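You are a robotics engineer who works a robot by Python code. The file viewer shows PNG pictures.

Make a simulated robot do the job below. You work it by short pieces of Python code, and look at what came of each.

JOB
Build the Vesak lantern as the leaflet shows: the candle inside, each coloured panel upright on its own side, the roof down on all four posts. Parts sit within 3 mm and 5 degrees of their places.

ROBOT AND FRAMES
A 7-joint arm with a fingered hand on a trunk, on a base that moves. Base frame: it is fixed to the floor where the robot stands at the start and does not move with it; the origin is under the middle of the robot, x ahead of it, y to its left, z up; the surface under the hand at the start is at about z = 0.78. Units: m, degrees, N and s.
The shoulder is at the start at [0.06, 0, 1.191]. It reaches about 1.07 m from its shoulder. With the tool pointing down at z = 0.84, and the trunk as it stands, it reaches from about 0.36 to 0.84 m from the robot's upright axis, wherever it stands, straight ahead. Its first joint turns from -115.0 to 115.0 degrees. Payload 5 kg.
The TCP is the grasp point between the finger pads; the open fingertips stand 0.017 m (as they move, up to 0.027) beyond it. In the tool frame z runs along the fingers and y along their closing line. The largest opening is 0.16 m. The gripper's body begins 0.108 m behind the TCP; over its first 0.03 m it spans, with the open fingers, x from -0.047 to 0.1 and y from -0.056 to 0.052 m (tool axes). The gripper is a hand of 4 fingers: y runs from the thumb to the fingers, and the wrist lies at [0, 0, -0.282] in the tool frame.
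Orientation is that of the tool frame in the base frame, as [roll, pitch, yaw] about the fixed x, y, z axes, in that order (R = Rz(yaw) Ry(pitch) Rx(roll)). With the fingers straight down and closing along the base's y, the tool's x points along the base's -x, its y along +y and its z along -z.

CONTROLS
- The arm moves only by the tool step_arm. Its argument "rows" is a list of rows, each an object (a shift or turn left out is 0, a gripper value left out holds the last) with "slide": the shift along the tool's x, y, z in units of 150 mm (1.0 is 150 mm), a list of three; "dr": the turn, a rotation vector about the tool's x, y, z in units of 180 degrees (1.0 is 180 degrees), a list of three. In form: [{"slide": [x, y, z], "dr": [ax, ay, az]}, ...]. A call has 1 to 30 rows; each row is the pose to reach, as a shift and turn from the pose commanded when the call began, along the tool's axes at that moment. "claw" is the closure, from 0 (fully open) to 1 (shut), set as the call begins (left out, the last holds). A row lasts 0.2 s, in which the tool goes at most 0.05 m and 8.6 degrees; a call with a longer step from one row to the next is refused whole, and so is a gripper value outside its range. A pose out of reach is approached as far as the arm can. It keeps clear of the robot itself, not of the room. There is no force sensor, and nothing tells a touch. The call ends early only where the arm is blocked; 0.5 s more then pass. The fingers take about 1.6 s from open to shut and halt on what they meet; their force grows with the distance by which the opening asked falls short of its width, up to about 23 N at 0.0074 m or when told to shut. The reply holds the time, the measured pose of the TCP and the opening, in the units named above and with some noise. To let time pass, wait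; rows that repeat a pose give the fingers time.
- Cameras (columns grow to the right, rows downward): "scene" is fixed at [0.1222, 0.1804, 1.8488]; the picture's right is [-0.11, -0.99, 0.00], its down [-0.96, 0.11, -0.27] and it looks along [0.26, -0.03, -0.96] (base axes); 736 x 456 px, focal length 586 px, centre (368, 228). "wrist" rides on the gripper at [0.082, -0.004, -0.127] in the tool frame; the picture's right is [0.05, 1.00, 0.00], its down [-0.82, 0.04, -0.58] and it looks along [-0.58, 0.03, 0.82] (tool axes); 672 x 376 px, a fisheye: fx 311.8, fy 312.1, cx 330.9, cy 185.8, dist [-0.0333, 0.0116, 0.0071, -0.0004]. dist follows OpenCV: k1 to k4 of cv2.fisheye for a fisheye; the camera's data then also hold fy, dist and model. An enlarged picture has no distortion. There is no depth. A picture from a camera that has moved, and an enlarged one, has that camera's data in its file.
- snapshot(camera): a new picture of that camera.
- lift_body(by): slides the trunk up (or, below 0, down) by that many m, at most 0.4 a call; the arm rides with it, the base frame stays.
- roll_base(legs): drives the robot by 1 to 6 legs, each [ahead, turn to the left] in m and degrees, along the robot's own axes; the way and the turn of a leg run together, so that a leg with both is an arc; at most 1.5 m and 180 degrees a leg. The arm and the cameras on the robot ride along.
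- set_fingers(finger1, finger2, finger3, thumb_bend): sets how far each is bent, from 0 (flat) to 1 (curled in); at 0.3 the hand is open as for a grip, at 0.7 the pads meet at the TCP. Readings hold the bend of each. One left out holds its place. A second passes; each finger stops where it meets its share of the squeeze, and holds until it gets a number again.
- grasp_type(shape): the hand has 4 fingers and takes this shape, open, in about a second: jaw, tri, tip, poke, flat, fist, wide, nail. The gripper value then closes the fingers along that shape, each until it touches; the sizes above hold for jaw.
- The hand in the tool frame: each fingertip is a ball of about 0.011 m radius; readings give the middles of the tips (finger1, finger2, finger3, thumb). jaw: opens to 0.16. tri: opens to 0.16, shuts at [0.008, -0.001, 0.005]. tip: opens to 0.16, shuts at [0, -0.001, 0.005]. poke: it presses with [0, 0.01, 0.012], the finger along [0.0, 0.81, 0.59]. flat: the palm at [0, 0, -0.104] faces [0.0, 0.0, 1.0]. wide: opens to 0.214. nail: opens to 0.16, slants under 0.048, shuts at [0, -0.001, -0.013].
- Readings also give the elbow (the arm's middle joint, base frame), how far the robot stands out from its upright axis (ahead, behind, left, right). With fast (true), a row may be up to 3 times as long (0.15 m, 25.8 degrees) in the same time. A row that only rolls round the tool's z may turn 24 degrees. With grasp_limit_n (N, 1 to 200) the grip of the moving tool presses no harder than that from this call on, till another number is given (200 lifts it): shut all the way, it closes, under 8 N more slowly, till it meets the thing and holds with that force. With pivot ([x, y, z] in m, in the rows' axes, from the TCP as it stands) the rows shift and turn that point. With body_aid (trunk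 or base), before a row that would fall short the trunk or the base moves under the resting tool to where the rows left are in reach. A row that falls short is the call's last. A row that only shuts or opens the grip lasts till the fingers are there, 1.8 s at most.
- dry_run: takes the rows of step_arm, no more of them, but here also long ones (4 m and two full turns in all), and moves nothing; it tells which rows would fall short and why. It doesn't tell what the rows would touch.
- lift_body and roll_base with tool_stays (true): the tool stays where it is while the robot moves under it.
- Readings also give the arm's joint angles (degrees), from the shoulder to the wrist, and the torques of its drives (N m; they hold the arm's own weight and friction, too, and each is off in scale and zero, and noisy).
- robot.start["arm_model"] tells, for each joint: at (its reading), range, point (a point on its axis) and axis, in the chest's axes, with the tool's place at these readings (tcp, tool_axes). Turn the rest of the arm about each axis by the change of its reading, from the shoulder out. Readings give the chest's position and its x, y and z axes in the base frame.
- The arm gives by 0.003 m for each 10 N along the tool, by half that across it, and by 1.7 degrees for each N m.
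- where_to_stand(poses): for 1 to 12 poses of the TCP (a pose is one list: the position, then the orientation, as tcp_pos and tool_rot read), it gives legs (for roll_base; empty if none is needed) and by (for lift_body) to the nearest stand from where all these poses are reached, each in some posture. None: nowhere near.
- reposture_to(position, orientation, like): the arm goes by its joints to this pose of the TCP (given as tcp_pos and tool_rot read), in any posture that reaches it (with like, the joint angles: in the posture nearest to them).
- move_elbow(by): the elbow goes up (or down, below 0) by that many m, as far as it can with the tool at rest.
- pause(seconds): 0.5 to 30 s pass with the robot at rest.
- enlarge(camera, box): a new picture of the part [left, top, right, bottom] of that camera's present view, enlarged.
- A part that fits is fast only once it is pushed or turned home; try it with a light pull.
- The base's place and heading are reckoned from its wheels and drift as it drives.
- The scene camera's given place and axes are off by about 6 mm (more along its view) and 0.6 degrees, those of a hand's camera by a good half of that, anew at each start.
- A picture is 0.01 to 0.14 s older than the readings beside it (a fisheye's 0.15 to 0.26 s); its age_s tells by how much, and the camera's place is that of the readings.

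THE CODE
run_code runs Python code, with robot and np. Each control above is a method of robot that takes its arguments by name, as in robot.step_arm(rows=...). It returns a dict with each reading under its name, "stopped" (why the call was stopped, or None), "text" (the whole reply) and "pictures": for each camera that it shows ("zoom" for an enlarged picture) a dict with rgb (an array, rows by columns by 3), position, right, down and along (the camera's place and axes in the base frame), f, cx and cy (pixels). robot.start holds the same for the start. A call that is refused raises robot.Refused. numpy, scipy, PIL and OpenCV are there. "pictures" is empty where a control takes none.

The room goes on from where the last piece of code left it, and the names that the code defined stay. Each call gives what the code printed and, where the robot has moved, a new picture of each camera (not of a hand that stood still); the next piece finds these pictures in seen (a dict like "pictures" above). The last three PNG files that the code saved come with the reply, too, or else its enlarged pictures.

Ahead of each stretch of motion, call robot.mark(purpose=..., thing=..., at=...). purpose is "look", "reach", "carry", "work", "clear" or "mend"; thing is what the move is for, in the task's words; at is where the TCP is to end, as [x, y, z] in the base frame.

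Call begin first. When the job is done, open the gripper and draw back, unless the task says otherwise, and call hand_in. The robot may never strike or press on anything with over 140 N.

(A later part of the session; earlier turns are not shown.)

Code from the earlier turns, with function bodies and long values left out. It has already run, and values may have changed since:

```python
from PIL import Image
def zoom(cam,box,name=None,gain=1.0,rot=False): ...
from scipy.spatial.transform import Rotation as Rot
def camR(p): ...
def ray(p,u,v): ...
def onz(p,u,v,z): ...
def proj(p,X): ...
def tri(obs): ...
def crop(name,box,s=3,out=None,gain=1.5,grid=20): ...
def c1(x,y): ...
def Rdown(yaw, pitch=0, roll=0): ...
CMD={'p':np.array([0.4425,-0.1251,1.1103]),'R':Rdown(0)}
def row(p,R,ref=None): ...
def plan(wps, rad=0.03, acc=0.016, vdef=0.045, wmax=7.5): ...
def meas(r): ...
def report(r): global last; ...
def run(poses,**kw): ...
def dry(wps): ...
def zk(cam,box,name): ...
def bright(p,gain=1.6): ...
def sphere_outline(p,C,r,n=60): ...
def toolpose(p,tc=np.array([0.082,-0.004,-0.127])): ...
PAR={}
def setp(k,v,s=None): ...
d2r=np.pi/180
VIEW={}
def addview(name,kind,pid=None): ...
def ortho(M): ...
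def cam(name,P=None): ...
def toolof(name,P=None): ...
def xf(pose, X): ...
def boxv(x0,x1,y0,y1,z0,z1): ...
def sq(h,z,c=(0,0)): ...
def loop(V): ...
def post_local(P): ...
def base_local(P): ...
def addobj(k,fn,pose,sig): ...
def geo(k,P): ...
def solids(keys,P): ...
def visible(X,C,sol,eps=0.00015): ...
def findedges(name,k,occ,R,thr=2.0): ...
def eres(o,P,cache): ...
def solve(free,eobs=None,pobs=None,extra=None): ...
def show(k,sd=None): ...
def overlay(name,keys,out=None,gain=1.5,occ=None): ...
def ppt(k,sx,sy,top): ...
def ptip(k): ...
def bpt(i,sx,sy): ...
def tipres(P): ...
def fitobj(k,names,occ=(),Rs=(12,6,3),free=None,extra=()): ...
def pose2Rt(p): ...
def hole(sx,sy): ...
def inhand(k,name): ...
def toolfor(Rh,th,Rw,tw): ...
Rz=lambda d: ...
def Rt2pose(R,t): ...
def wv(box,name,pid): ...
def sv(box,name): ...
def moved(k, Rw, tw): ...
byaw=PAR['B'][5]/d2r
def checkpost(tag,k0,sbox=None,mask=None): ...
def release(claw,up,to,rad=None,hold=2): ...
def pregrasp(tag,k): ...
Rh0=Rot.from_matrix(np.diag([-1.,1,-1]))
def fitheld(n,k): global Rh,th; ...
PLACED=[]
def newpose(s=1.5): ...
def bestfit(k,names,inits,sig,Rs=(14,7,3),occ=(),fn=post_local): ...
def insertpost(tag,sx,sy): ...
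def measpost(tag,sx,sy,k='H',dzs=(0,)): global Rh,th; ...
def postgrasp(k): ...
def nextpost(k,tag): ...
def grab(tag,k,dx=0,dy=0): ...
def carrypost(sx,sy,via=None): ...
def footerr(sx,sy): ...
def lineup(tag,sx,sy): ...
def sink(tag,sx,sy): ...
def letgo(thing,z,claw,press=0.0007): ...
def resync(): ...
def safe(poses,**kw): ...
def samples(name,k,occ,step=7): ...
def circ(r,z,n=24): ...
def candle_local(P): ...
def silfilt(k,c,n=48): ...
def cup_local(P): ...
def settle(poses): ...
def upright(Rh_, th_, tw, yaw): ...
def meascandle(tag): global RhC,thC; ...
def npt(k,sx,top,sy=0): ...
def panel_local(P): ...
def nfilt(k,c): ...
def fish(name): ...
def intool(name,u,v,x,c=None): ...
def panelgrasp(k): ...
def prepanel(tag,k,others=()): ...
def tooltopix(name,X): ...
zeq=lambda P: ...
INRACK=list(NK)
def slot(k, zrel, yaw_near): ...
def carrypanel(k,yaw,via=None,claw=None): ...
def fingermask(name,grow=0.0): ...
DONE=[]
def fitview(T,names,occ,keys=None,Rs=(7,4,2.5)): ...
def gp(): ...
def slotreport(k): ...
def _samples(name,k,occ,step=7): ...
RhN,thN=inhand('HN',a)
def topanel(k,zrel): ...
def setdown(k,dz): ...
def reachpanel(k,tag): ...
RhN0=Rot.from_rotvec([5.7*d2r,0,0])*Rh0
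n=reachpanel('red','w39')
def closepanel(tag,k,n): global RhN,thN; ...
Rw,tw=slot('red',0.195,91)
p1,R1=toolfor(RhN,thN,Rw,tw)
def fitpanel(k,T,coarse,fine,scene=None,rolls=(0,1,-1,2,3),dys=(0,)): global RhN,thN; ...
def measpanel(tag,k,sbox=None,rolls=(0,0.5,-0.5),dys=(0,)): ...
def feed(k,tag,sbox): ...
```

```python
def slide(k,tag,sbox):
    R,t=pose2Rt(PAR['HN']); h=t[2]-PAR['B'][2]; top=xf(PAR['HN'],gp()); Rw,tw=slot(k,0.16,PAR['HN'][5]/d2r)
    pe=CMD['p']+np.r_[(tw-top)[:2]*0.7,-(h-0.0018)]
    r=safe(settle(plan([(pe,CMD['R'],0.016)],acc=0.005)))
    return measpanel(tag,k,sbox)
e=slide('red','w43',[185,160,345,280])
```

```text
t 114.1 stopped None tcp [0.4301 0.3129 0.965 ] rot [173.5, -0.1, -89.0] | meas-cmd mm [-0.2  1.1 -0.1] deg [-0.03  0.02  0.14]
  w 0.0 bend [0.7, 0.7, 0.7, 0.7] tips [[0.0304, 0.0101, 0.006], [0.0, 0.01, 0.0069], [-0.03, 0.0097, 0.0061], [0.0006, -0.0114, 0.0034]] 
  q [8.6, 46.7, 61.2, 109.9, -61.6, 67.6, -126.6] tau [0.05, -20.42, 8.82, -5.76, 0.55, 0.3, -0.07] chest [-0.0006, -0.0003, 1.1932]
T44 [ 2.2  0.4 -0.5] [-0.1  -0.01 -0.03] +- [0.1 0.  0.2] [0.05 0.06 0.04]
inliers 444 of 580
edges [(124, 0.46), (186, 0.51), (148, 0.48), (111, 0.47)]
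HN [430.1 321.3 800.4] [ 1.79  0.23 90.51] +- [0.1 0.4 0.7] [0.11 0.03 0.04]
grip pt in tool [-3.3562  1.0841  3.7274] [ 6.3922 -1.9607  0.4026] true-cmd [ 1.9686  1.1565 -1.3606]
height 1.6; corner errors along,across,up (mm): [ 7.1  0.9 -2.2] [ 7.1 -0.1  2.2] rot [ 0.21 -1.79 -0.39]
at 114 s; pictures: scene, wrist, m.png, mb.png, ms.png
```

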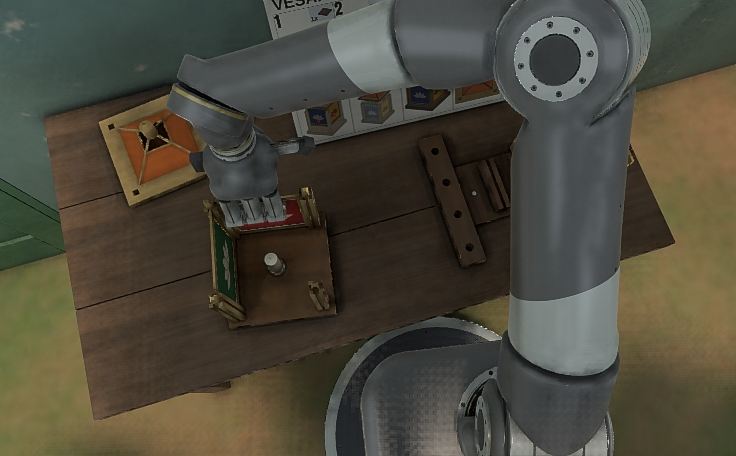

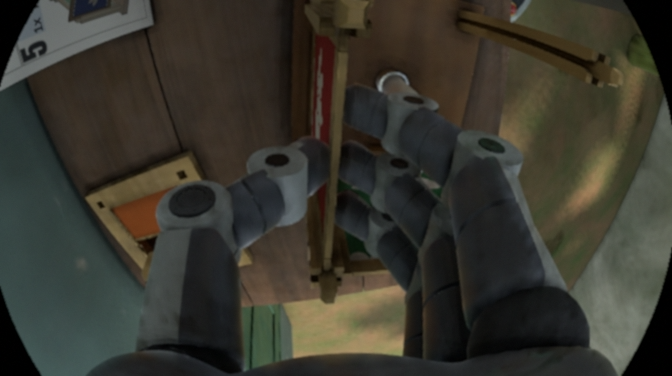

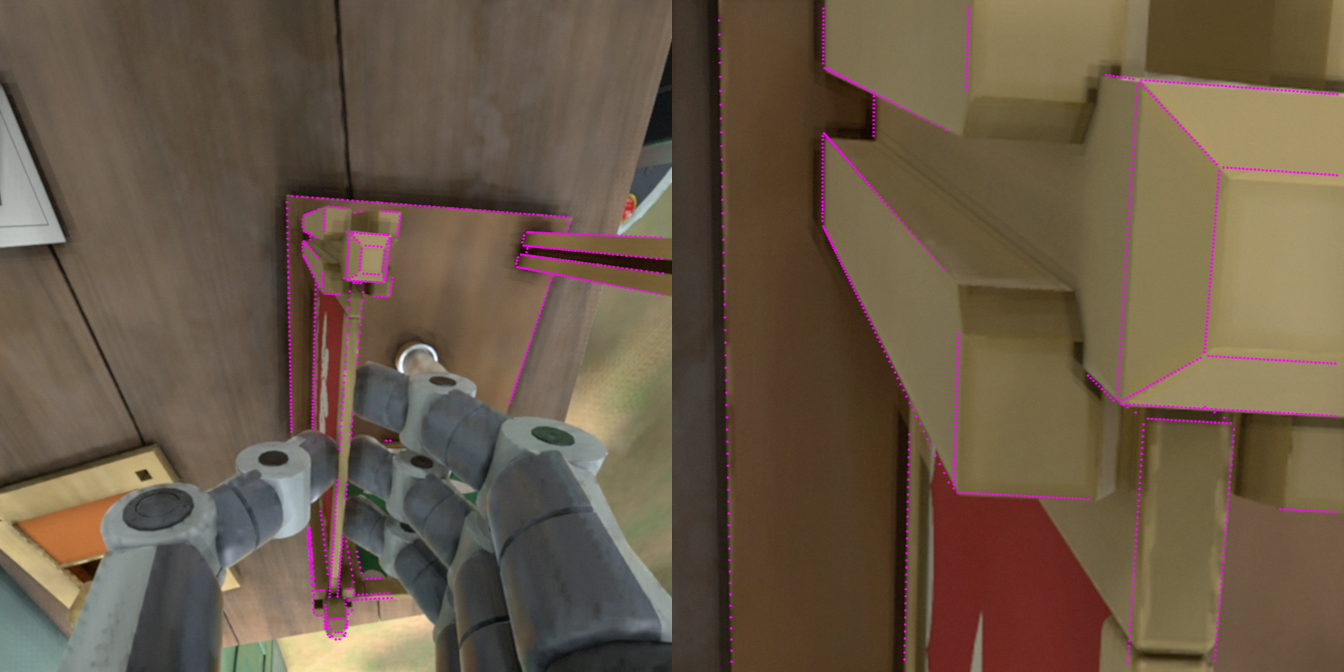

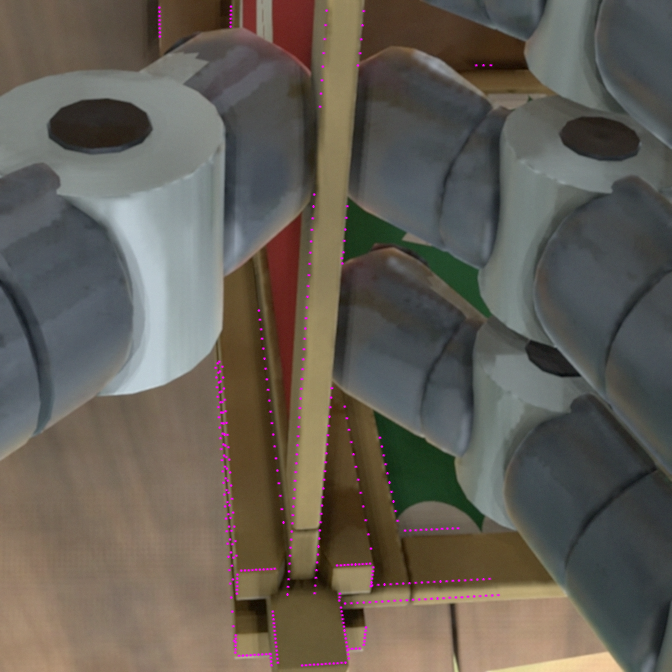

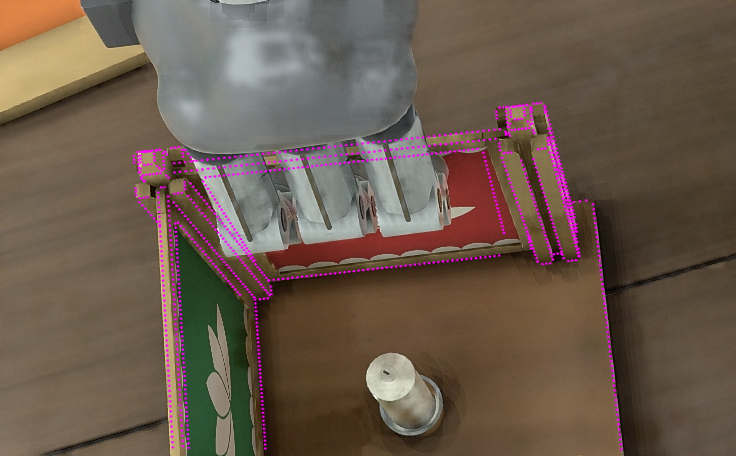

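```python
setdown('red',0.0013)
thN0=np.array([0,0.0012,0.005])-RhN0.apply(gp())
n=reachpanel('yellow','w44')
s=sv([170,170,350,340],'s44'); overlay(s,['B']+PLACED+DONE)
```

```text
t 114.4 stopped None tcp [0.4302 0.313  0.9648] rot [173.5, -0.1, -89.0] | meas-cmd mm [-0.1  1.2  1. ] deg [-0.03  0.02  0.14]
  w 0.0 bend [0.7, 0.7, 0.7, 0.7] tips [[0.0304, 0.0101, 0.006], [0.0, 0.01, 0.0069], [-0.03, 0.0097, 0.0061], [0.0001, -0.0112, 0.0043]] 
  q [8.6, 46.8, 61.2, 109.9, -61.6, 67.5, -126.5] tau [-0.71, -19.07, 8.0, -5.75, 0.41, 0.14, -0.09] chest [-0.0007, -0.0004, 1.1932]
t 116.8 stopped None tcp [0.4304 0.3142 1.0236] rot [173.5, 0.0, -89.0] | meas-cmd mm [ 0.1  2.4 -1.4] deg [0.07 0.02 0.14]
  w 0.0232 bend [0.64, 0.64, 0.64, 0.65] tips [[0.0299, 0.0221, 0.0059], [-0.0002, 0.0229, 0.0061], [-0.0305, 0.0217, 0.0058], [-0.0008, -0.0249, 0.004]] 
  q [11.7, 42.1, 66.3, 108.1, -58.5, 74.3, -131.6] tau [-0.68, -18.62, 8.53, -7.42, 0.66, 0.45, -0.14] chest [0.0007, 0.0005, 1.1933]
t 121.3 stopped None tcp [ 0.4998 -0.2838  0.9501] rot [176.0, -0.2, -169.6] | meas-cmd mm [ 1.3  0.7 -2.1] deg [-0.12  0.14  0.19]
  w 0.0232 bend [0.64, 0.64, 0.64, 0.64] tips [[0.0299, 0.0221, 0.0059], [-0.0002, 0.0229, 0.0061], [-0.0305, 0.0217, 0.0058], [-0.0008, -0.0249, 0.004]] 
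  q [70.4, 43.5, 47.6, 104.7, -52.6, 60.8, -122.8] tau [0.27, -22.6, 7.68, -6.84, 0.49, 0.28, -0.09] chest [-0.0003, -0.0007, 1.1942]
T45 [0.6 0.1 1.9] [ 0.06  0.06 -0.17] +- [0.1 0.1 0.2] [0.09 0.06 0.06]
grip pt in tool [0.5337 0.7907 6.0058] [ 5.7625 -0.271   0.0537] true-cmd [ 2.996  -0.5748 -0.9718]
at 121 s; pictures: scene, wrist, w44_o.png, s44_o.png
```

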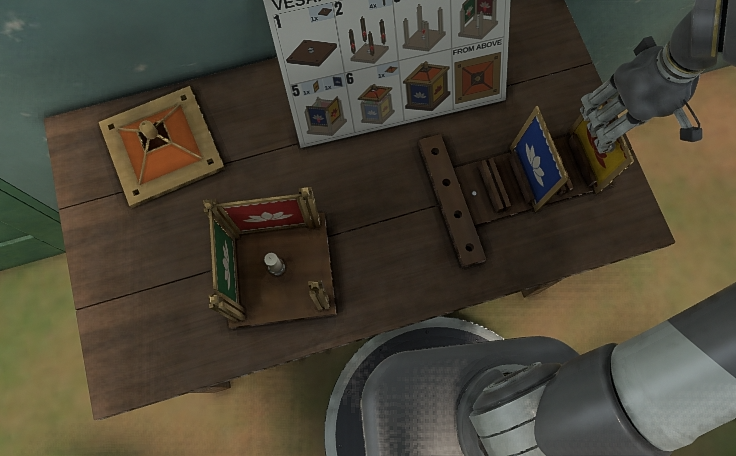

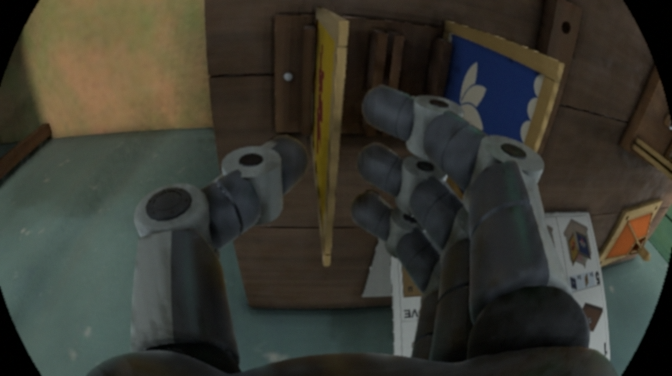

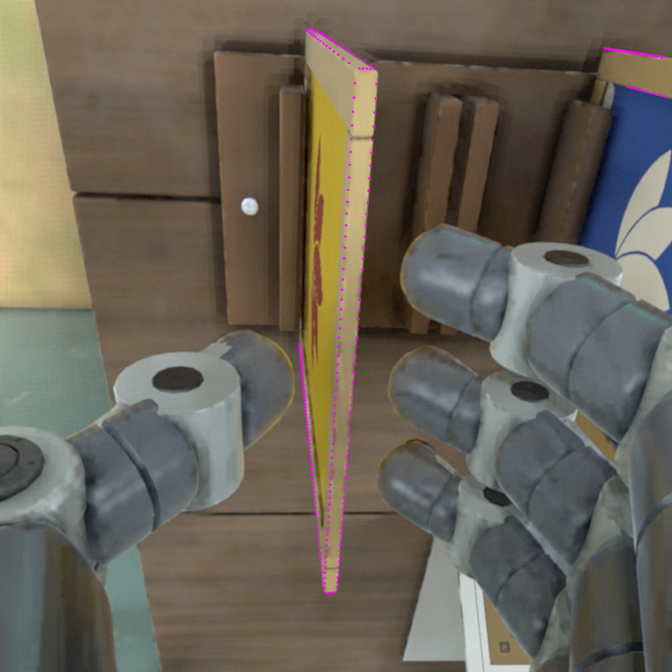

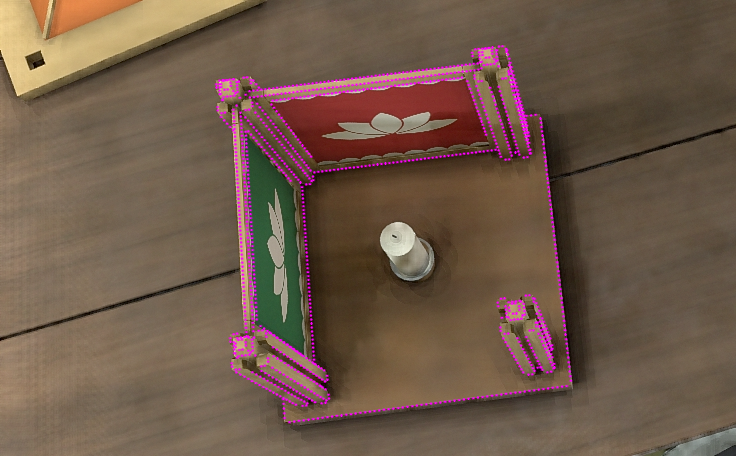

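```python
closepanel('w45','yellow',n)
assert last['gripper_width']<0.005
r=carrypanel('yellow',byaw)
e=measpanel('w46','yellow',[230,170,390,330],rolls=(0,0.7,-0.7,1.5),dys=(0,0.001))
```

```text
t 123.1 stopped None tcp [ 0.4999 -0.2836  0.9504] rot [176.2, -0.2, -169.6] | meas-cmd mm [ 1.4  0.9 -1.8] deg [-0.32  0.11  0.19]
  w 0.0 bend [0.7, 0.7, 0.7, 0.7] tips [[0.0301, 0.0096, 0.0059], [-0.0004, 0.0102, 0.006], [-0.0301, 0.0098, 0.0057], [0.0002, -0.012, 0.0044]] 
  q [70.5, 43.4, 47.7, 104.8, -52.6, 60.7, -122.7] tau [-0.58, -22.0, 7.1, -7.13, 0.4, 0.24, -0.1] chest [-0.0003, -0.0007, 1.1942]
inliers 160 of 274
HN [ 501.  -287.9  786.6] [-1.25 -0.33 11.07] +- [0.1 0.1 0.4] [0.03 0.03 0.09]
yellow [ 501.4 -288.4  785.4] [-1.59 -0.25 10.21] 
grip pt in tool [0.6137 0.5544 3.2329] [ 5.3382 -0.2904 -0.622 ]
25 [0.3564 0.2376 1.1586]
t 128.4 stopped None tcp [0.3555 0.238  1.1565] rot [174.8, -0.4, -179.7] | meas-cmd mm [-0.9  0.4 -2.1] deg [-0.14  0.08  0.07]
  w 0.0 bend [0.7, 0.7, 0.7, 0.7] tips [[0.0301, 0.0096, 0.0059], [-0.0004, 0.0102, 0.006], [-0.0301, 0.0098, 0.0057], [0.0002, -0.012, 0.0044]] 
  q [20.2, -10.2, 50.7, 123.4, -5.6, 72.3, -86.9] tau [-0.6, -4.5, -2.22, -10.45, 0.61, 0.14, -0.16] chest [-0.0006, -0.0003, 1.194]
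T47 [0.9 0.6 0.2] [-0.01 -0.06 -0.01] +- [0.4 0.4 0.6] [0.09 0.09 0.07]
inliers 404 of 588
edges [(118, 0.53), (167, 0.45), (113, 0.38), (165, 0.58)]
HN [356.2 237.5 994.4] [-0.64  0.2  -0.01] +- [0.  0.1 0.1] [0.02 0.02 0.03]
grip pt in tool [0.0503 1.168  3.1531] [ 5.9216 -0.1309  0.3643] true-cmd [ 0.3938  0.2432 -1.362 ]
height 195.6; corner errors along,across,up (mm): [-0.6  0.1  0.2] [-0.6 -2.  -0.2] rot [-0.64  0.21 -0.85]
at 128 s; pictures: scene, wrist, m.png, mb.png, ms.png
```

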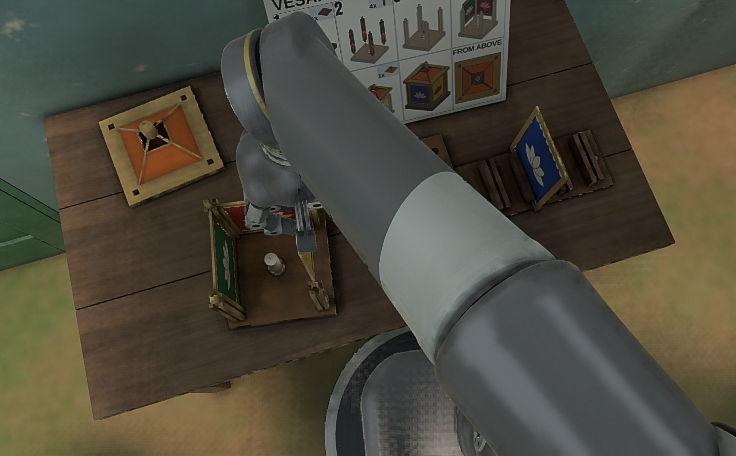

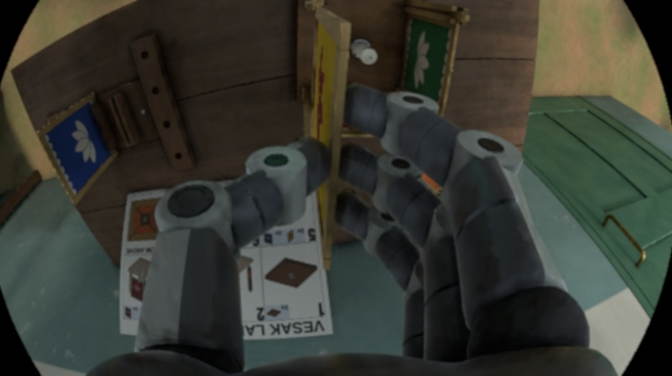

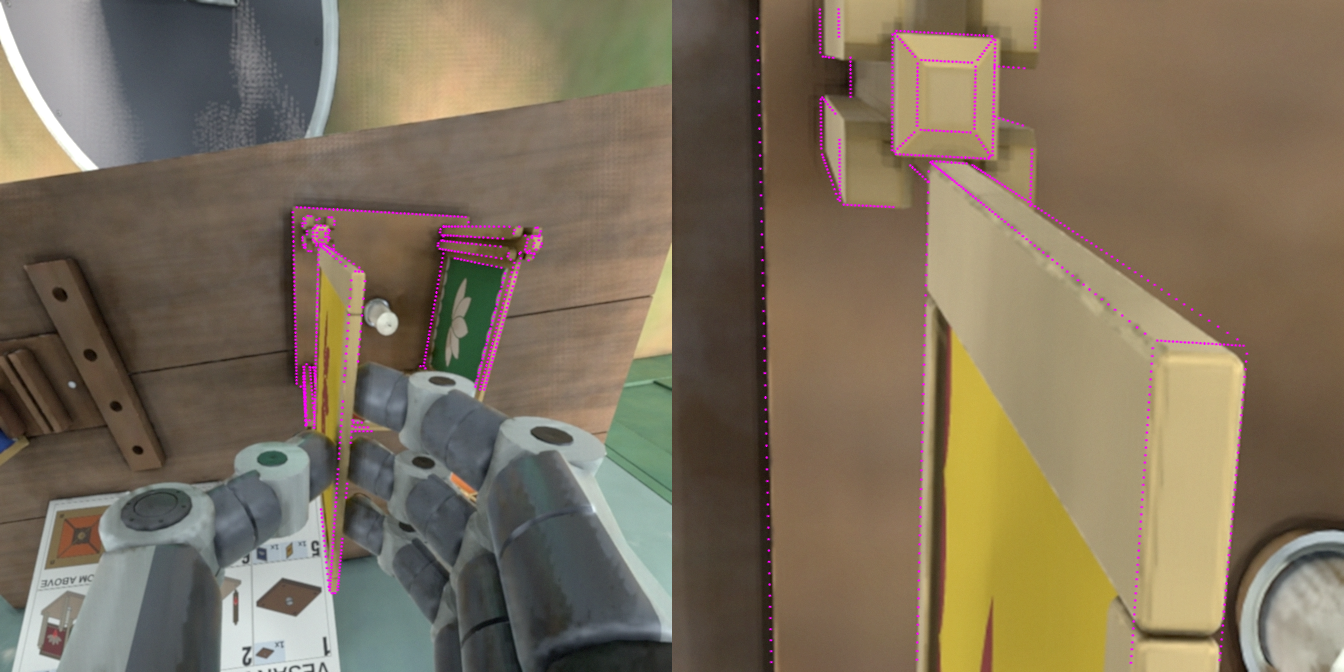

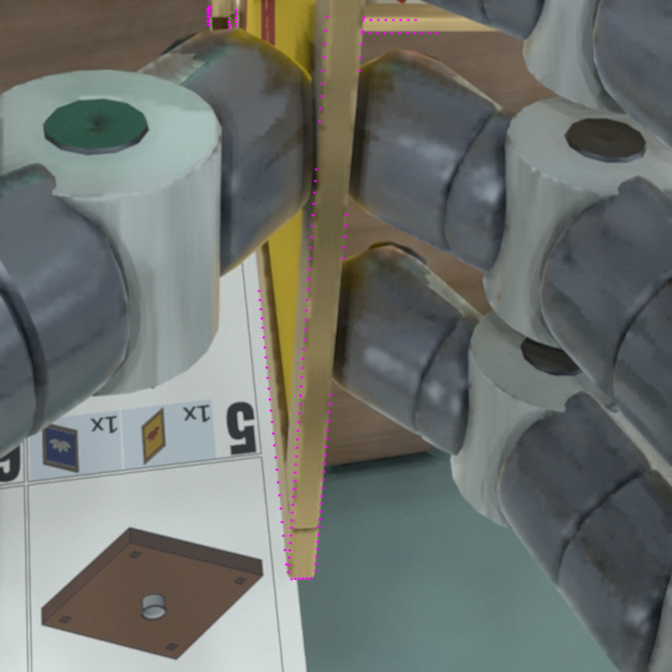

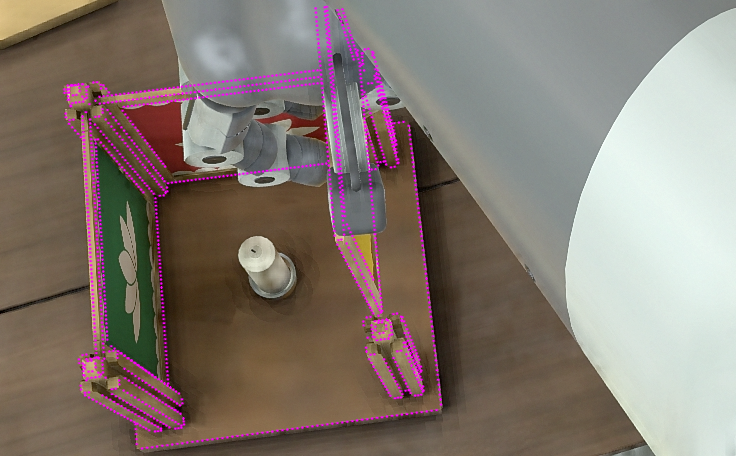

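```python
R,t=pose2Rt(PAR['HN'])
solve(['HN'],eobs=[],pobs=[('w46_f',npt('HN',-1,1),(528,349),1),('w46_f',npt('HN',-1,0),(278,161),1),('w46_b',npt('HN',1,1),(302,578),1)],extra=[])
sd,eo=fitobj('HN',['w46_w','w46_a','w46_b','w46_f'],Rs=(3,2.5),occ=PLACED); slotreport('yellow'); RhN,thN=inhand('HN','w46_w')
e=feed('yellow','w47',[230,170,390,330])
```

```text
edges [(114, 0.55), (172, 0.42), (113, 0.33), (179, 0.55)]
height 195.5; corner errors along,across,up (mm): [-0.6  0.1  0.4] [-0.6 -1.9 -0.4] rot [-0.64  0.31 -0.84]
t 129.9 stopped None tcp [0.3563 0.2372 1.1369] rot [173.7, -0.2, -178.9] | meas-cmd mm [ 0.1  0.6 -1.2] deg [0.32 0.19 0.02]
  w 0.0 bend [0.7, 0.7, 0.7, 0.7] tips [[0.0301, 0.0096, 0.0059], [-0.0004, 0.0102, 0.006], [-0.0301, 0.0098, 0.0057], [0.0002, -0.012, 0.0044]] 
  q [19.9, -8.6, 50.8, 125.7, -4.1, 67.6, -86.4] tau [-0.28, -4.59, -1.12, -10.32, 0.53, 0.17, -0.09] chest [-0.0003, -0.0004, 1.194]
T48 [-0.3 -0.1 -1.6] [-0.01 -0.06  0.01] +- [0.3 0.4 0.5] [0.09 0.08 0.07]
inliers 443 of 658
edges [(119, 0.47), (181, 0.58), (113, 0.32), (223, 0.43)]
HN [356.9 239.  973.1] [0.26 0.05 0.83] +- [0.  0.1 0.1] [0.02 0.02 0.03]
grip pt in tool [-0.4485  1.1605  3.4872] [ 5.9253 -0.1174  0.3937] true-cmd [ 0.4551  0.1052 -1.8112]
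height 174.3; corner errors along,across,up (mm): [0.1 0.6 0.1] [ 0.1  0.6 -0.1] rot [ 0.26  0.05 -0.01]
t 131.4 stopped None tcp [0.3568 0.238  1.1123] rot [174.1, 0.0, -178.8] | meas-cmd mm [ 0.8  1.3 -1.5] deg [0.18 0.03 0.12]
  w 0.0 bend [0.7, 0.7, 0.7, 0.7] tips [[0.0301, 0.0096, 0.0059], [-0.0004, 0.0102, 0.006], [-0.0301, 0.0098, 0.0057], [0.0002, -0.012, 0.0044]] 
  q [19.7, -5.7, 52.5, 127.8, -5.0, 62.3, -82.1] tau [-0.56, -5.1, -0.94, -10.06, 0.55, 0.17, -0.09] chest [-0.0003, -0.0005, 1.194]
T49 [-1.1  0.2 -0.1] [-0.    0.02  0.02] +- [0.3 0.3 0.4] [0.09 0.08 0.06]
inliers 444 of 647
edges [(118, 0.53), (180, 0.51), (120, 0.34), (200, 0.31)]
HN [357.6 238.5 948.6] [-0.09 -0.12  0.82] +- [0.  0.1 0.1] [0.02 0.02 0.03]
grip pt in tool [-0.4673  1.1482  3.4346] [ 5.9032 -0.0606  0.3879] true-cmd [ 0.8124  0.4695 -2.0594]
height 149.8; corner errors along,across,up (mm): [ 0.8  0.1 -0.1] [0.8 0.  0.1] rot [-0.09 -0.12 -0.02]
at 131 s; pictures: scene, wrist, m.png, mb.png, ms.png
```

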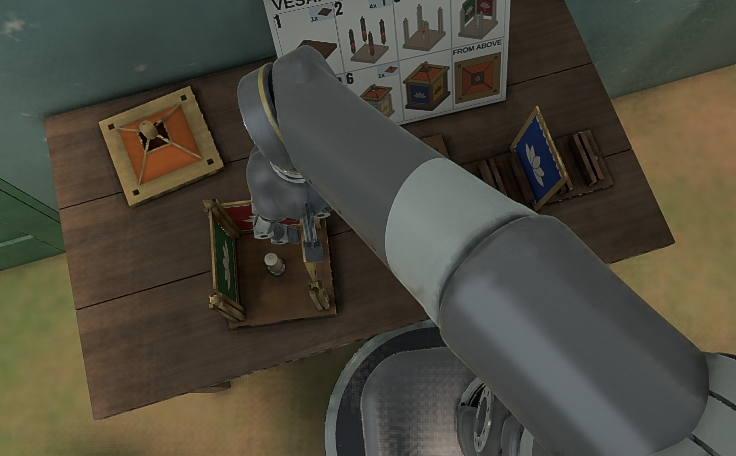

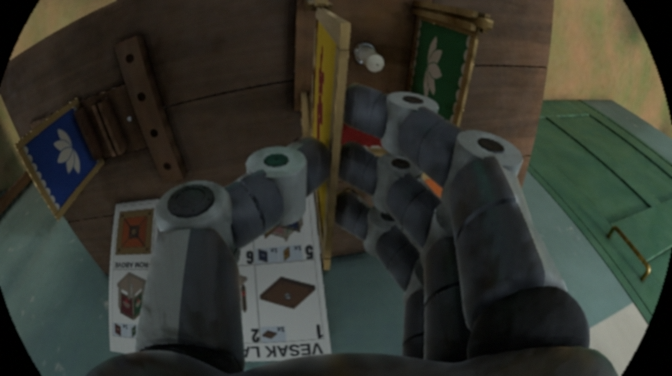

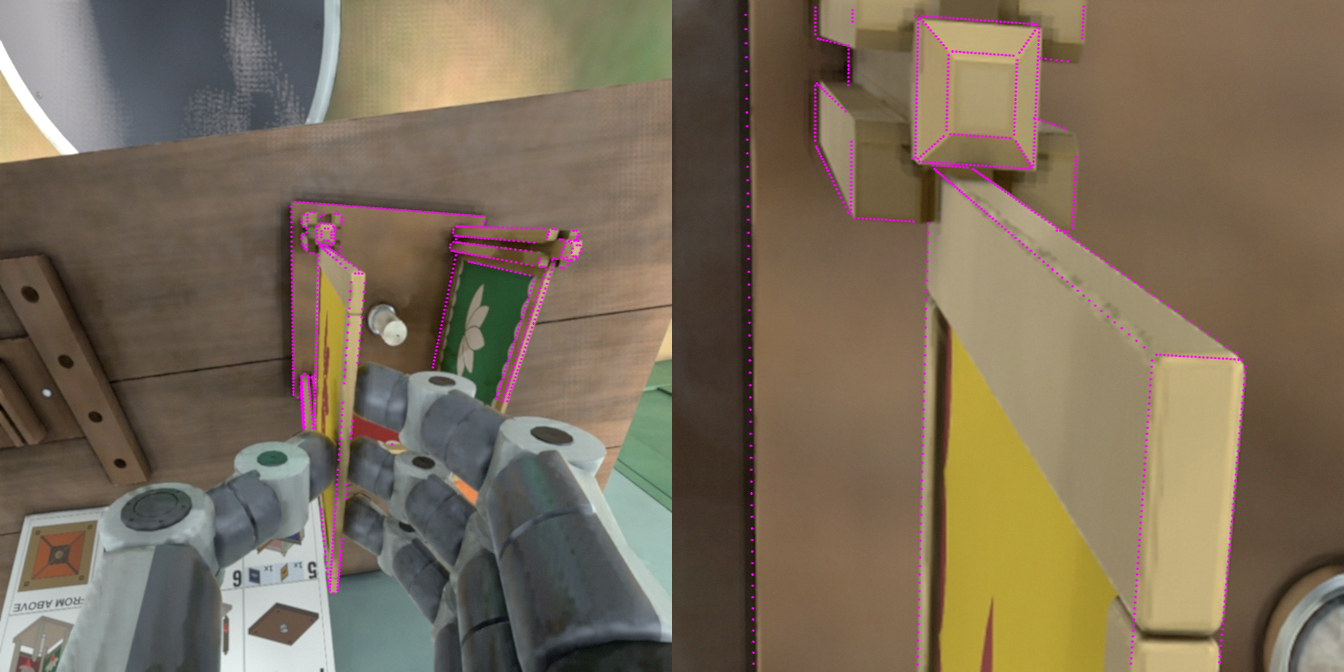

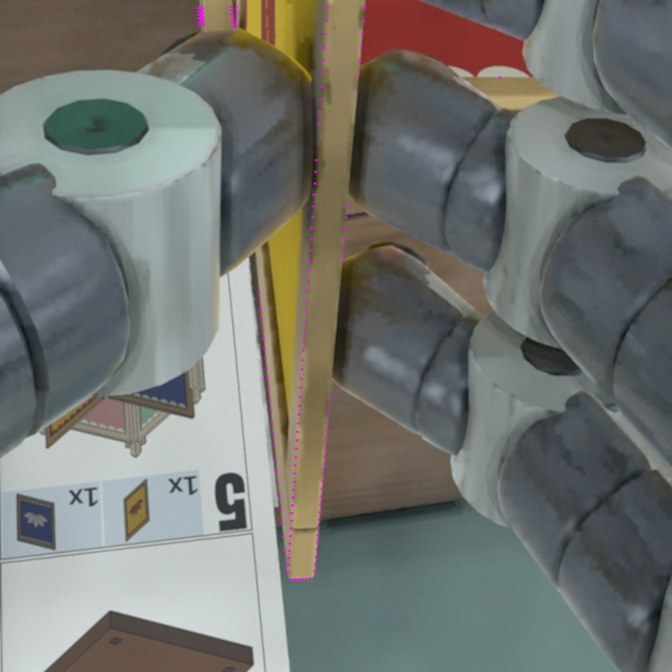

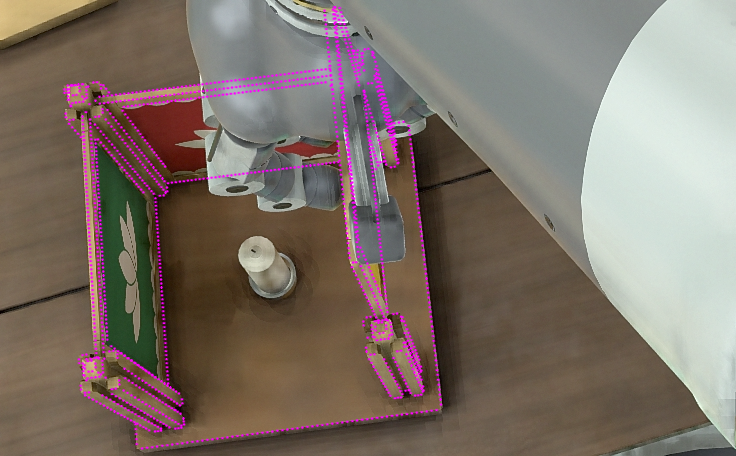

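```python
def slide(k,tag):
    R,t=pose2Rt(PAR['HN']); h=t[2]-PAR['B'][2]; top=xf(PAR['HN'],gp()); Rw,tw=slot(k,0.16,PAR['HN'][5]/d2r)
    pe=CMD['p']+np.r_[(tw-top)[:2]*0.7,-(h-0.0005)]
    r=safe(settle(plan([(pe,CMD['R'],0.016)],acc=0.005)))
    # the hold is taken as unchanged; the overlay shows whether it is
    T=newpose(); b=wv([280,130,390,290],tag+'_b',T); aw=wv([130,0,530,190],tag+'_w',T); nf=wv([295,0,355,45],tag+'_f',T)
    for q in (b,aw,nf): fingermask(q)
    for i in range(2):
        t,R=toolof(aw); PAR['HN']=Rt2pose(R*RhN,t+R.apply(thN))
        if i==0: fitview(T,[aw],['HN','B']+PLACED+DONE)
    slotreport(k)
    Image.fromarray(np.hstack([overlay(q,['HN','B']+PLACED+DONE,'') for q in (aw,nf,b)])).save('m.png')
slide('yellow','w48')
```

```text
t 134.3 stopped None tcp [0.3554 0.2382 0.9621] rot [174.1, 0.1, -178.8] | meas-cmd mm [-0.3  1.7 -2.4] deg [ 0.18 -0.07  0.12]
  w 0.0 bend [0.7, 0.7, 0.7, 0.7] tips [[0.0301, 0.0096, 0.0059], [-0.0004, 0.0102, 0.006], [-0.0301, 0.0098, 0.0057], [0.0002, -0.012, 0.0044]] 
  q [6.3, 18.2, 44.7, 136.0, -25.5, 33.0, -48.1] tau [-0.62, -11.46, 2.03, -5.45, 0.35, 0.17, -0.11] chest [-0.0005, -0.0005, 1.1941]
T50 [ 0.1  0.2 -2. ] [ 0.06  0.02 -0.06] +- [0.  0.1 0.2] [0.06 0.05 0.04]
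height -0.2; corner errors along,across,up (mm): [-0.3 -0.4 -0.1] [-0.3 -0.3  0.1] rot [-0.16 -0.12  0.02]
at 134 s; pictures: scene, wrist
```

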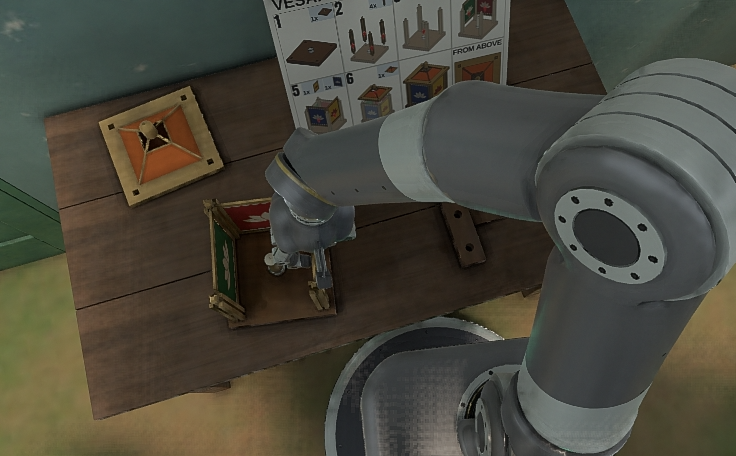

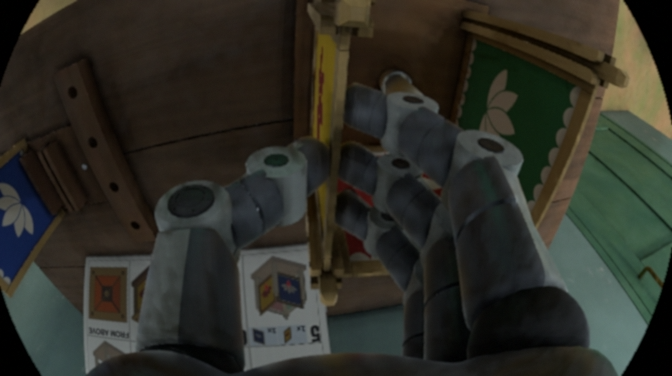

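```python
def setdown(k):
    Rw,tw=slot(k,0.0,PAR['HN'][5]/d2r); addobj('D'+k,panel_local,Rt2pose(Rw,tw),[.001,.001,.002,.01,.01,.01]); DONE.append('D'+k); INRACK.remove(k)
    letgo(k+' panel',1.025,0.85,press=0.0005)
setdown('yellow')
thN0=np.array([0,0.0003,0.005])-RhN0.apply(gp())
n=reachpanel('blue','w49')
s=sv([170,170,350,340],'s49'); overlay(s,['B']+PLACED+DONE)
Rw,tw=slot('blue',0.195,91); p1,R1=toolfor(RhN0,thN0,Rw,tw)
dry([(CMD['p']+[0,0,0.24],CMD['R']),(p1+[0,0,0.035],R1),(p1,R1),(p1-[0,0,0.195],R1)])
```

```text
t 136.8 stopped None tcp [0.3569 0.2373 1.0248] rot [174.1, 0.1, -178.9] | meas-cmd mm [ 1.2  0.8 -0.2] deg [ 0.18 -0.07  0.02]
  w 0.0231 bend [0.64, 0.64, 0.64, 0.64] tips [[0.0301, 0.0217, 0.0059], [0.0001, 0.0224, 0.0063], [-0.0301, 0.0216, 0.0063], [-0.0001, -0.0248, 0.0044]] 
  q [15.4, 8.6, 53.0, 133.7, -15.0, 43.8, -62.6] tau [-0.16, -9.55, 1.47, -8.67, 0.55, 0.18, -0.13] chest [-0.0005, -0.0004, 1.194]
t 140.4 stopped None tcp [ 0.4796 -0.17    0.9493] rot [172.6, 0.2, -169.5] | meas-cmd mm [ 1.7  0.6 -2.9] deg [ 0.19 -0.12  0.28]
  w 0.0231 bend [0.64, 0.64, 0.64, 0.64] tips [[0.0301, 0.0217, 0.0059], [0.0001, 0.0224, 0.0063], [-0.0301, 0.0216, 0.0063], [-0.0001, -0.0248, 0.0044]] 
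  q [50.5, 29.4, 29.0, 117.3, -24.0, 47.8, -128.3] tau [-0.37, -20.31, 3.5, -6.72, 0.59, 0.32, -0.1] chest [-0.0002, -0.0006, 1.1938]
T51 [-0.2 -0.5  1.4] [ 0.01  0.04 -0.03] +- [0.1 0.1 0.4] [0.11 0.08 0.09]
grip pt in tool [-0.2139  0.1272  4.698 ] [5.8876 0.0729 0.2667] true-cmd [ 2.2512 -0.8485 -2.2807]
every row is in reach
fingertips at the last pose, as now bent (base frame): [[0.259, 0.282, 0.959], [0.259, 0.312, 0.959], [0.258, 0.342, 0.959], [0.306, 0.313, 0.956]]
at 140 s; pictures: scene, wrist, w49_o.png, s49_o.png
```

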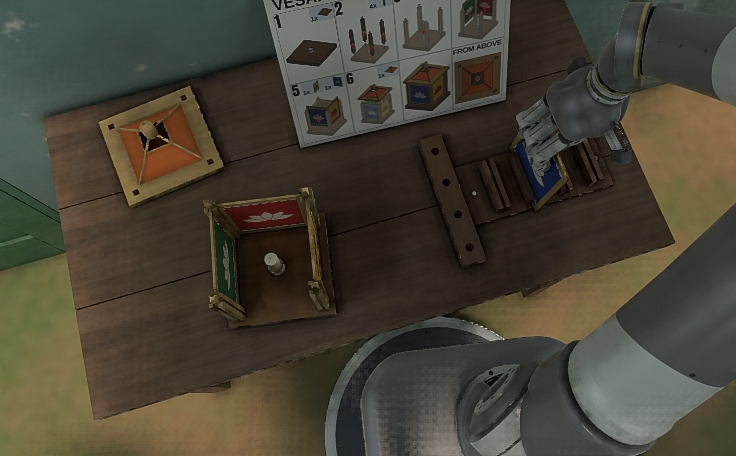

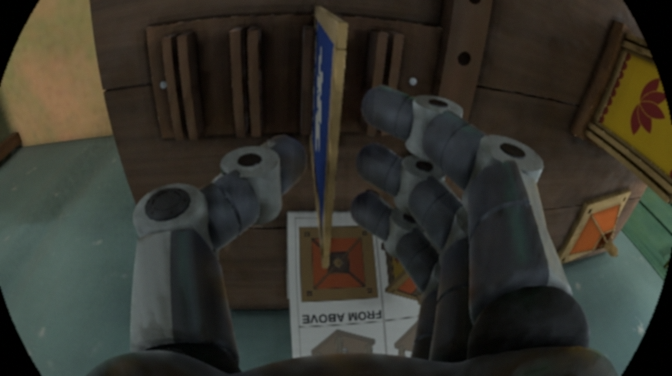

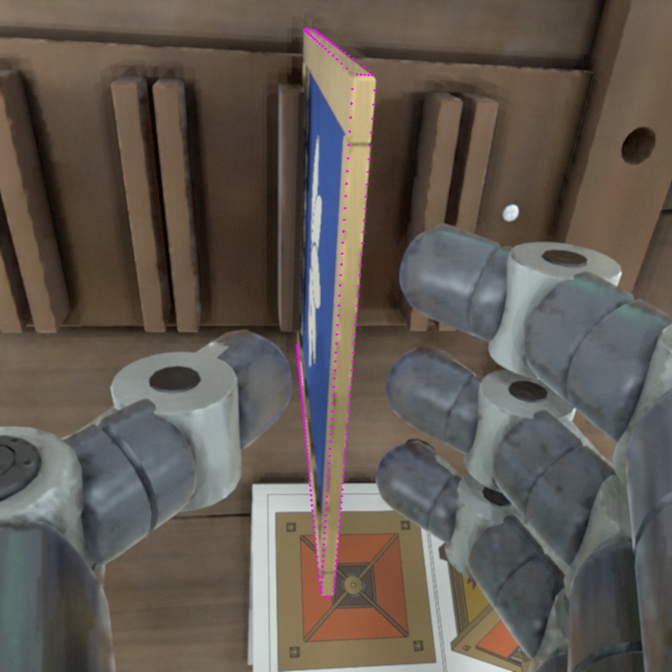

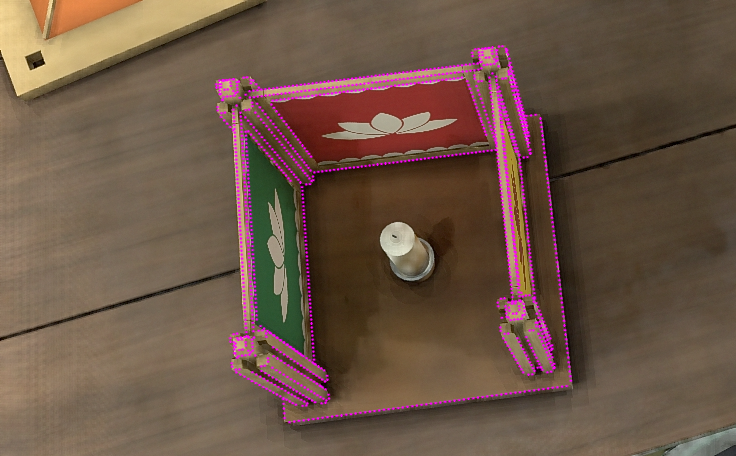

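```python
closepanel('w50','blue',n)
assert last['gripper_width']<0.005
r=carrypanel('blue',91)
e=measpanel('w51','blue',[185,240,345,370],rolls=(0,0.7,-0.7,1.5),dys=(0,0.001))
```

```text
t 141.9 stopped None tcp [ 0.4793 -0.1699  0.9495] rot [172.8, 0.4, -169.4] | meas-cmd mm [ 1.4  0.7 -2.7] deg [ 0.03 -0.36  0.38]
  w 0.001 bend [0.7, 0.7, 0.7, 0.7] tips [[0.0302, 0.0101, 0.0059], [0.0006, 0.0105, 0.0057], [-0.0296, 0.0095, 0.0055], [0.0003, -0.0126, 0.0034]] 
  q [50.5, 29.3, 29.0, 117.4, -24.0, 47.8, -128.3] tau [-0.4, -19.56, 3.23, -7.23, 0.57, 0.4, -0.13] chest [-0.0004, -0.0006, 1.1938]
inliers 231 of 347
HN [ 479.3 -165.7  785.4] [ 1.25  0.31 10.36] +- [0.1 0.1 0.4] [0.03 0.02 0.07]
blue [ 479.6 -166.4  785.4] [ 1.52  0.23 10.22] 
grip pt in tool [-0.3825  1.071   3.6451] [6.0853 0.2746 0.1613]
25 [0.2807 0.3121 1.159 ]
t 147.1 stopped None tcp [0.282  0.3141 1.1573] rot [173.9, 0.3, -88.9] | meas-cmd mm [ 1.3  2.  -1.7] deg [ 0.02  0.02 -0.19]
  w 0.0007 bend [0.7, 0.7, 0.7, 0.7] tips [[0.0302, 0.0101, 0.0059], [0.0006, 0.0105, 0.0057], [-0.0296, 0.0095, 0.0055], [-0.0012, -0.0124, 0.0034]] 
  q [3.5, -1.9, 53.7, 118.1, -15.6, 79.1, -156.4] tau [0.03, -7.37, -0.75, -10.38, 0.6, 0.4, -0.18] chest [0.0002, -0.0004, 1.1941]
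T53 [0.4 1.5 0.4] [-0.03  0.02  0.08] +- [0.4 0.3 0.5] [0.08 0.09 0.06]
inliers 391 of 649
edges [(122, 0.54), (191, 0.55), (117, 0.89), (173, 0.72)]
HN [282.4 314.2 995. ] [ 0.   -0.49 91.22] +- [0.1 0.  0.1] [0.02 0.02 0.03]
grip pt in tool [-0.4095  0.7764  3.3435] [6.5557 0.2207 0.1147] true-cmd [ 1.4766  1.7147 -0.885 ]
height 196.2; corner errors along,across,up (mm): [ 1.7 -2.3  0. ] [ 1.7 -2.1 -0. ] rot [-0.48  0.01  0.08]
at 147 s; pictures: scene, wrist, m.png, mb.png, ms.png
```

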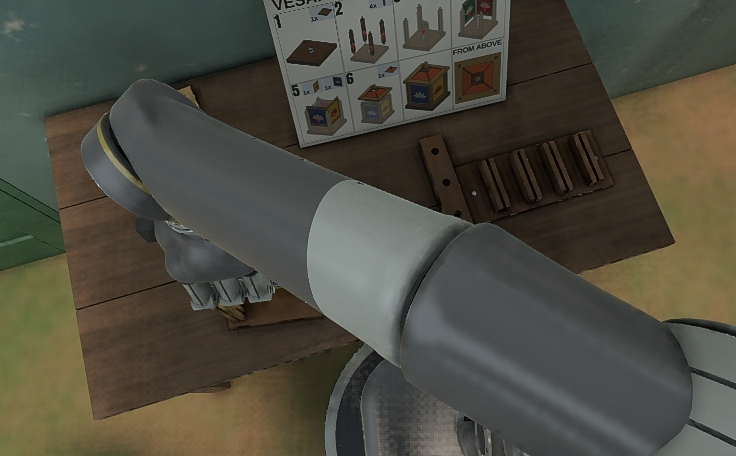

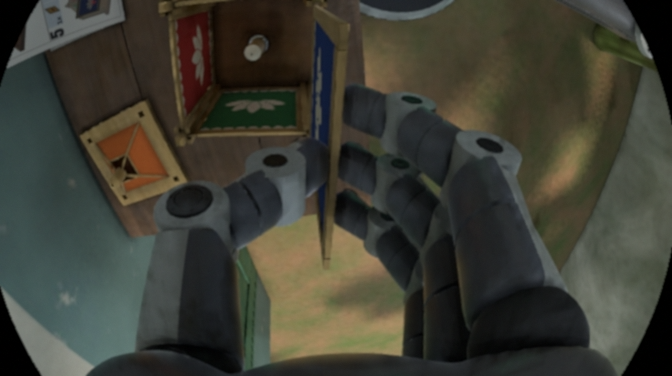

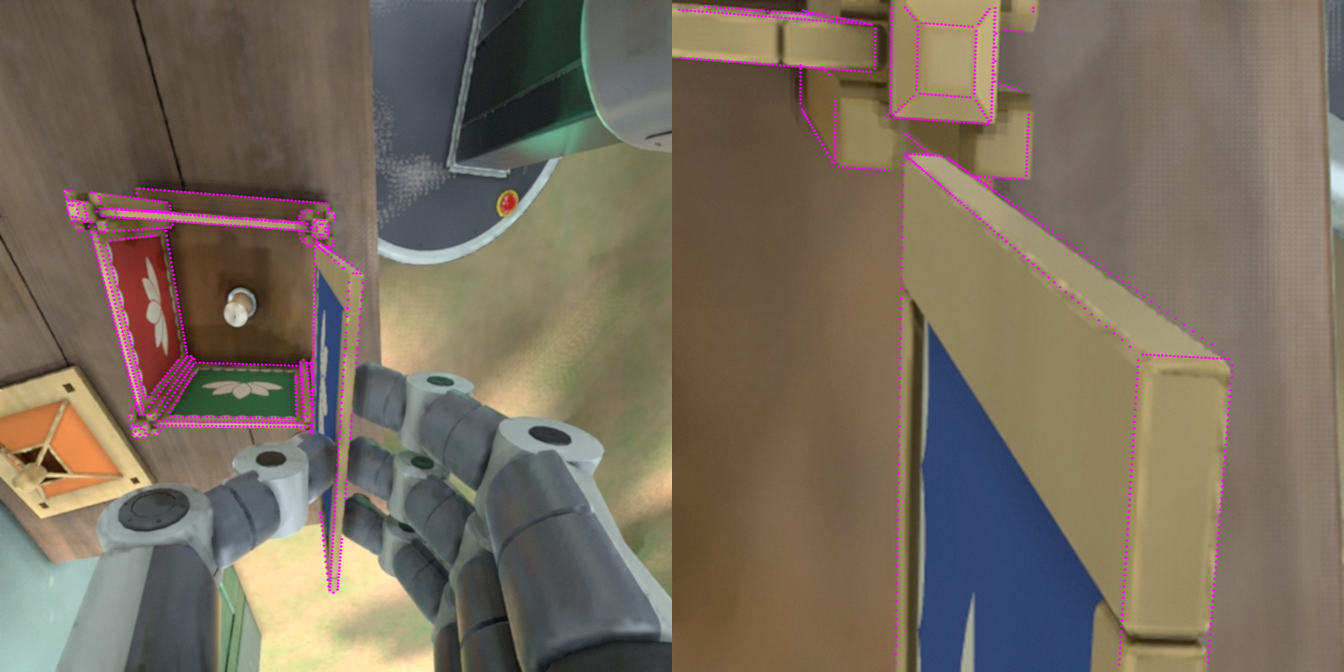

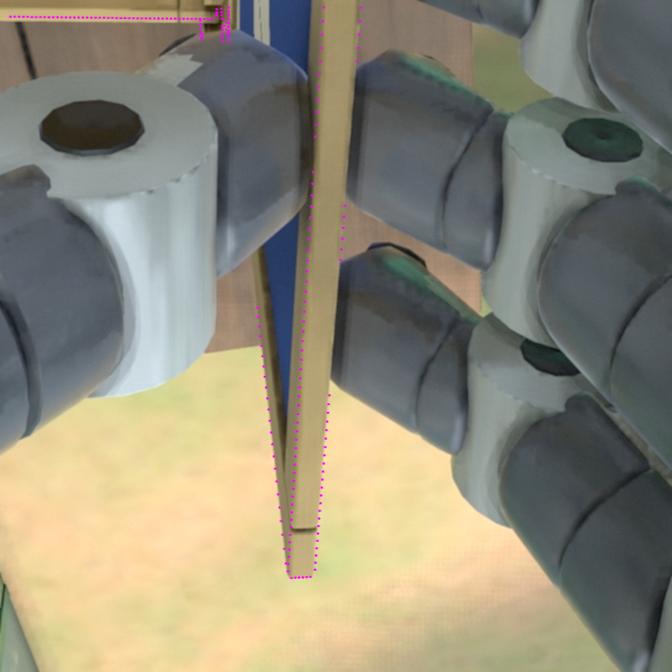

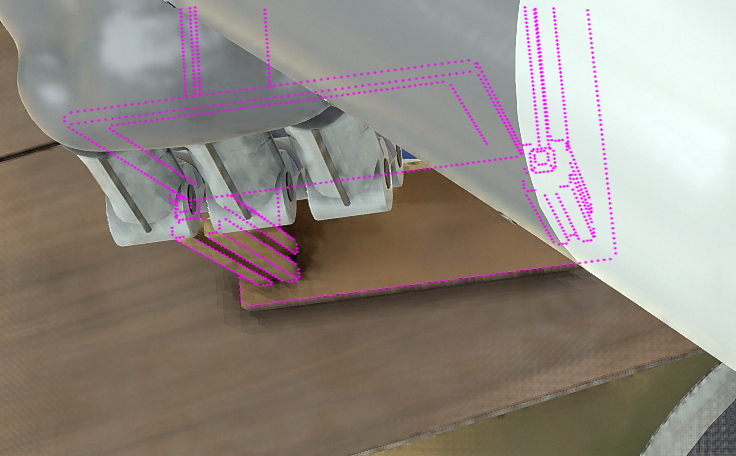

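```python
wv([70,90,200,215],'w51_roof',VIEW['w51_w'][1])
e=feed('blue','w52',None)
```

```text
t 148.4 stopped None tcp [0.2802 0.3117 1.1363] rot [173.6, 0.4, -88.8] | meas-cmd mm [ 0.3  1.3 -1.5] deg [ 0.11 -0.17 -0.01]
  w 0.0007 bend [0.7, 0.7, 0.7, 0.7] tips [[0.0302, 0.0101, 0.0059], [0.0006, 0.0105, 0.0057], [-0.0296, 0.0095, 0.0055], [-0.0012, -0.0124, 0.0034]] 
  q [3.0, 0.0, 53.9, 120.3, -15.3, 75.2, -154.3] tau [-0.6, -7.57, 0.41, -10.24, 0.48, 0.38, -0.09] chest [0.0002, -0.0005, 1.1941]
T54 [0.6 1.6 0.9] [ 0.01  0.06 -0.01] +- [0.4 0.3 0.4] [0.07 0.09 0.06]
inliers 420 of 627
edges [(120, 0.53), (179, 0.54), (113, 0.69), (166, 0.41)]
HN [280.4 312.1 973.3] [ 0.17 -0.05 91.1 ] +- [0.1 0.1 0.1] [0.03 0.02 0.04]
grip pt in tool [-0.6901  0.755   3.602 ] [6.5377 0.159  0.1559] true-cmd [ 1.5452  0.5602 -1.1573]
height 174.5; corner errors along,across,up (mm): [-0.4 -0.1 -0.2] [-0.4 -0.2  0.2] rot [-0.05 -0.17 -0.04]
t 150.0 stopped None tcp [0.2799 0.311  1.1124] rot [173.5, 0.3, -88.7] | meas-cmd mm [-0.  -0.  -0.9] deg [ 0.18 -0.12  0.02]
  w 0.0007 bend [0.7, 0.7, 0.7, 0.7] tips [[0.0302, 0.0101, 0.0059], [0.0006, 0.0105, 0.0057], [-0.0296, 0.0095, 0.0055], [-0.0012, -0.0124, 0.0034]] 
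  q [2.1, 3.0, 54.1, 122.2, -16.1, 70.4, -150.3] tau [-0.74, -8.31, 0.36, -9.68, 0.59, 0.37, -0.1] chest [0.0002, -0.0005, 1.1941]
T55 [-0.2  1.4 -0.8] [-0.04  0.08 -0.01] +- [0.3 0.2 0.3] [0.07 0.09 0.05]
inliers 363 of 605
edges [(114, 0.55), (180, 0.64), (107, 0.75), (152, 0.46)]
HN [278.1 313.2 947.1] [ 0.39  0.81 91.04] +- [0.1 0.1 0.1] [0.03 0.02 0.03]
grip pt in tool [-0.9826  0.8248  4.1246] [ 5.7832 -0.1085  0.2375] true-cmd [ 1.7456  0.1063 -2.3523]
height 148.3; corner errors along,across,up (mm): [ 0.8  2.3 -0.5] [0.8 2.  0.5] rot [ 0.8  -0.4  -0.13]
at 150 s; pictures: scene, wrist, m.png, mb.png
```

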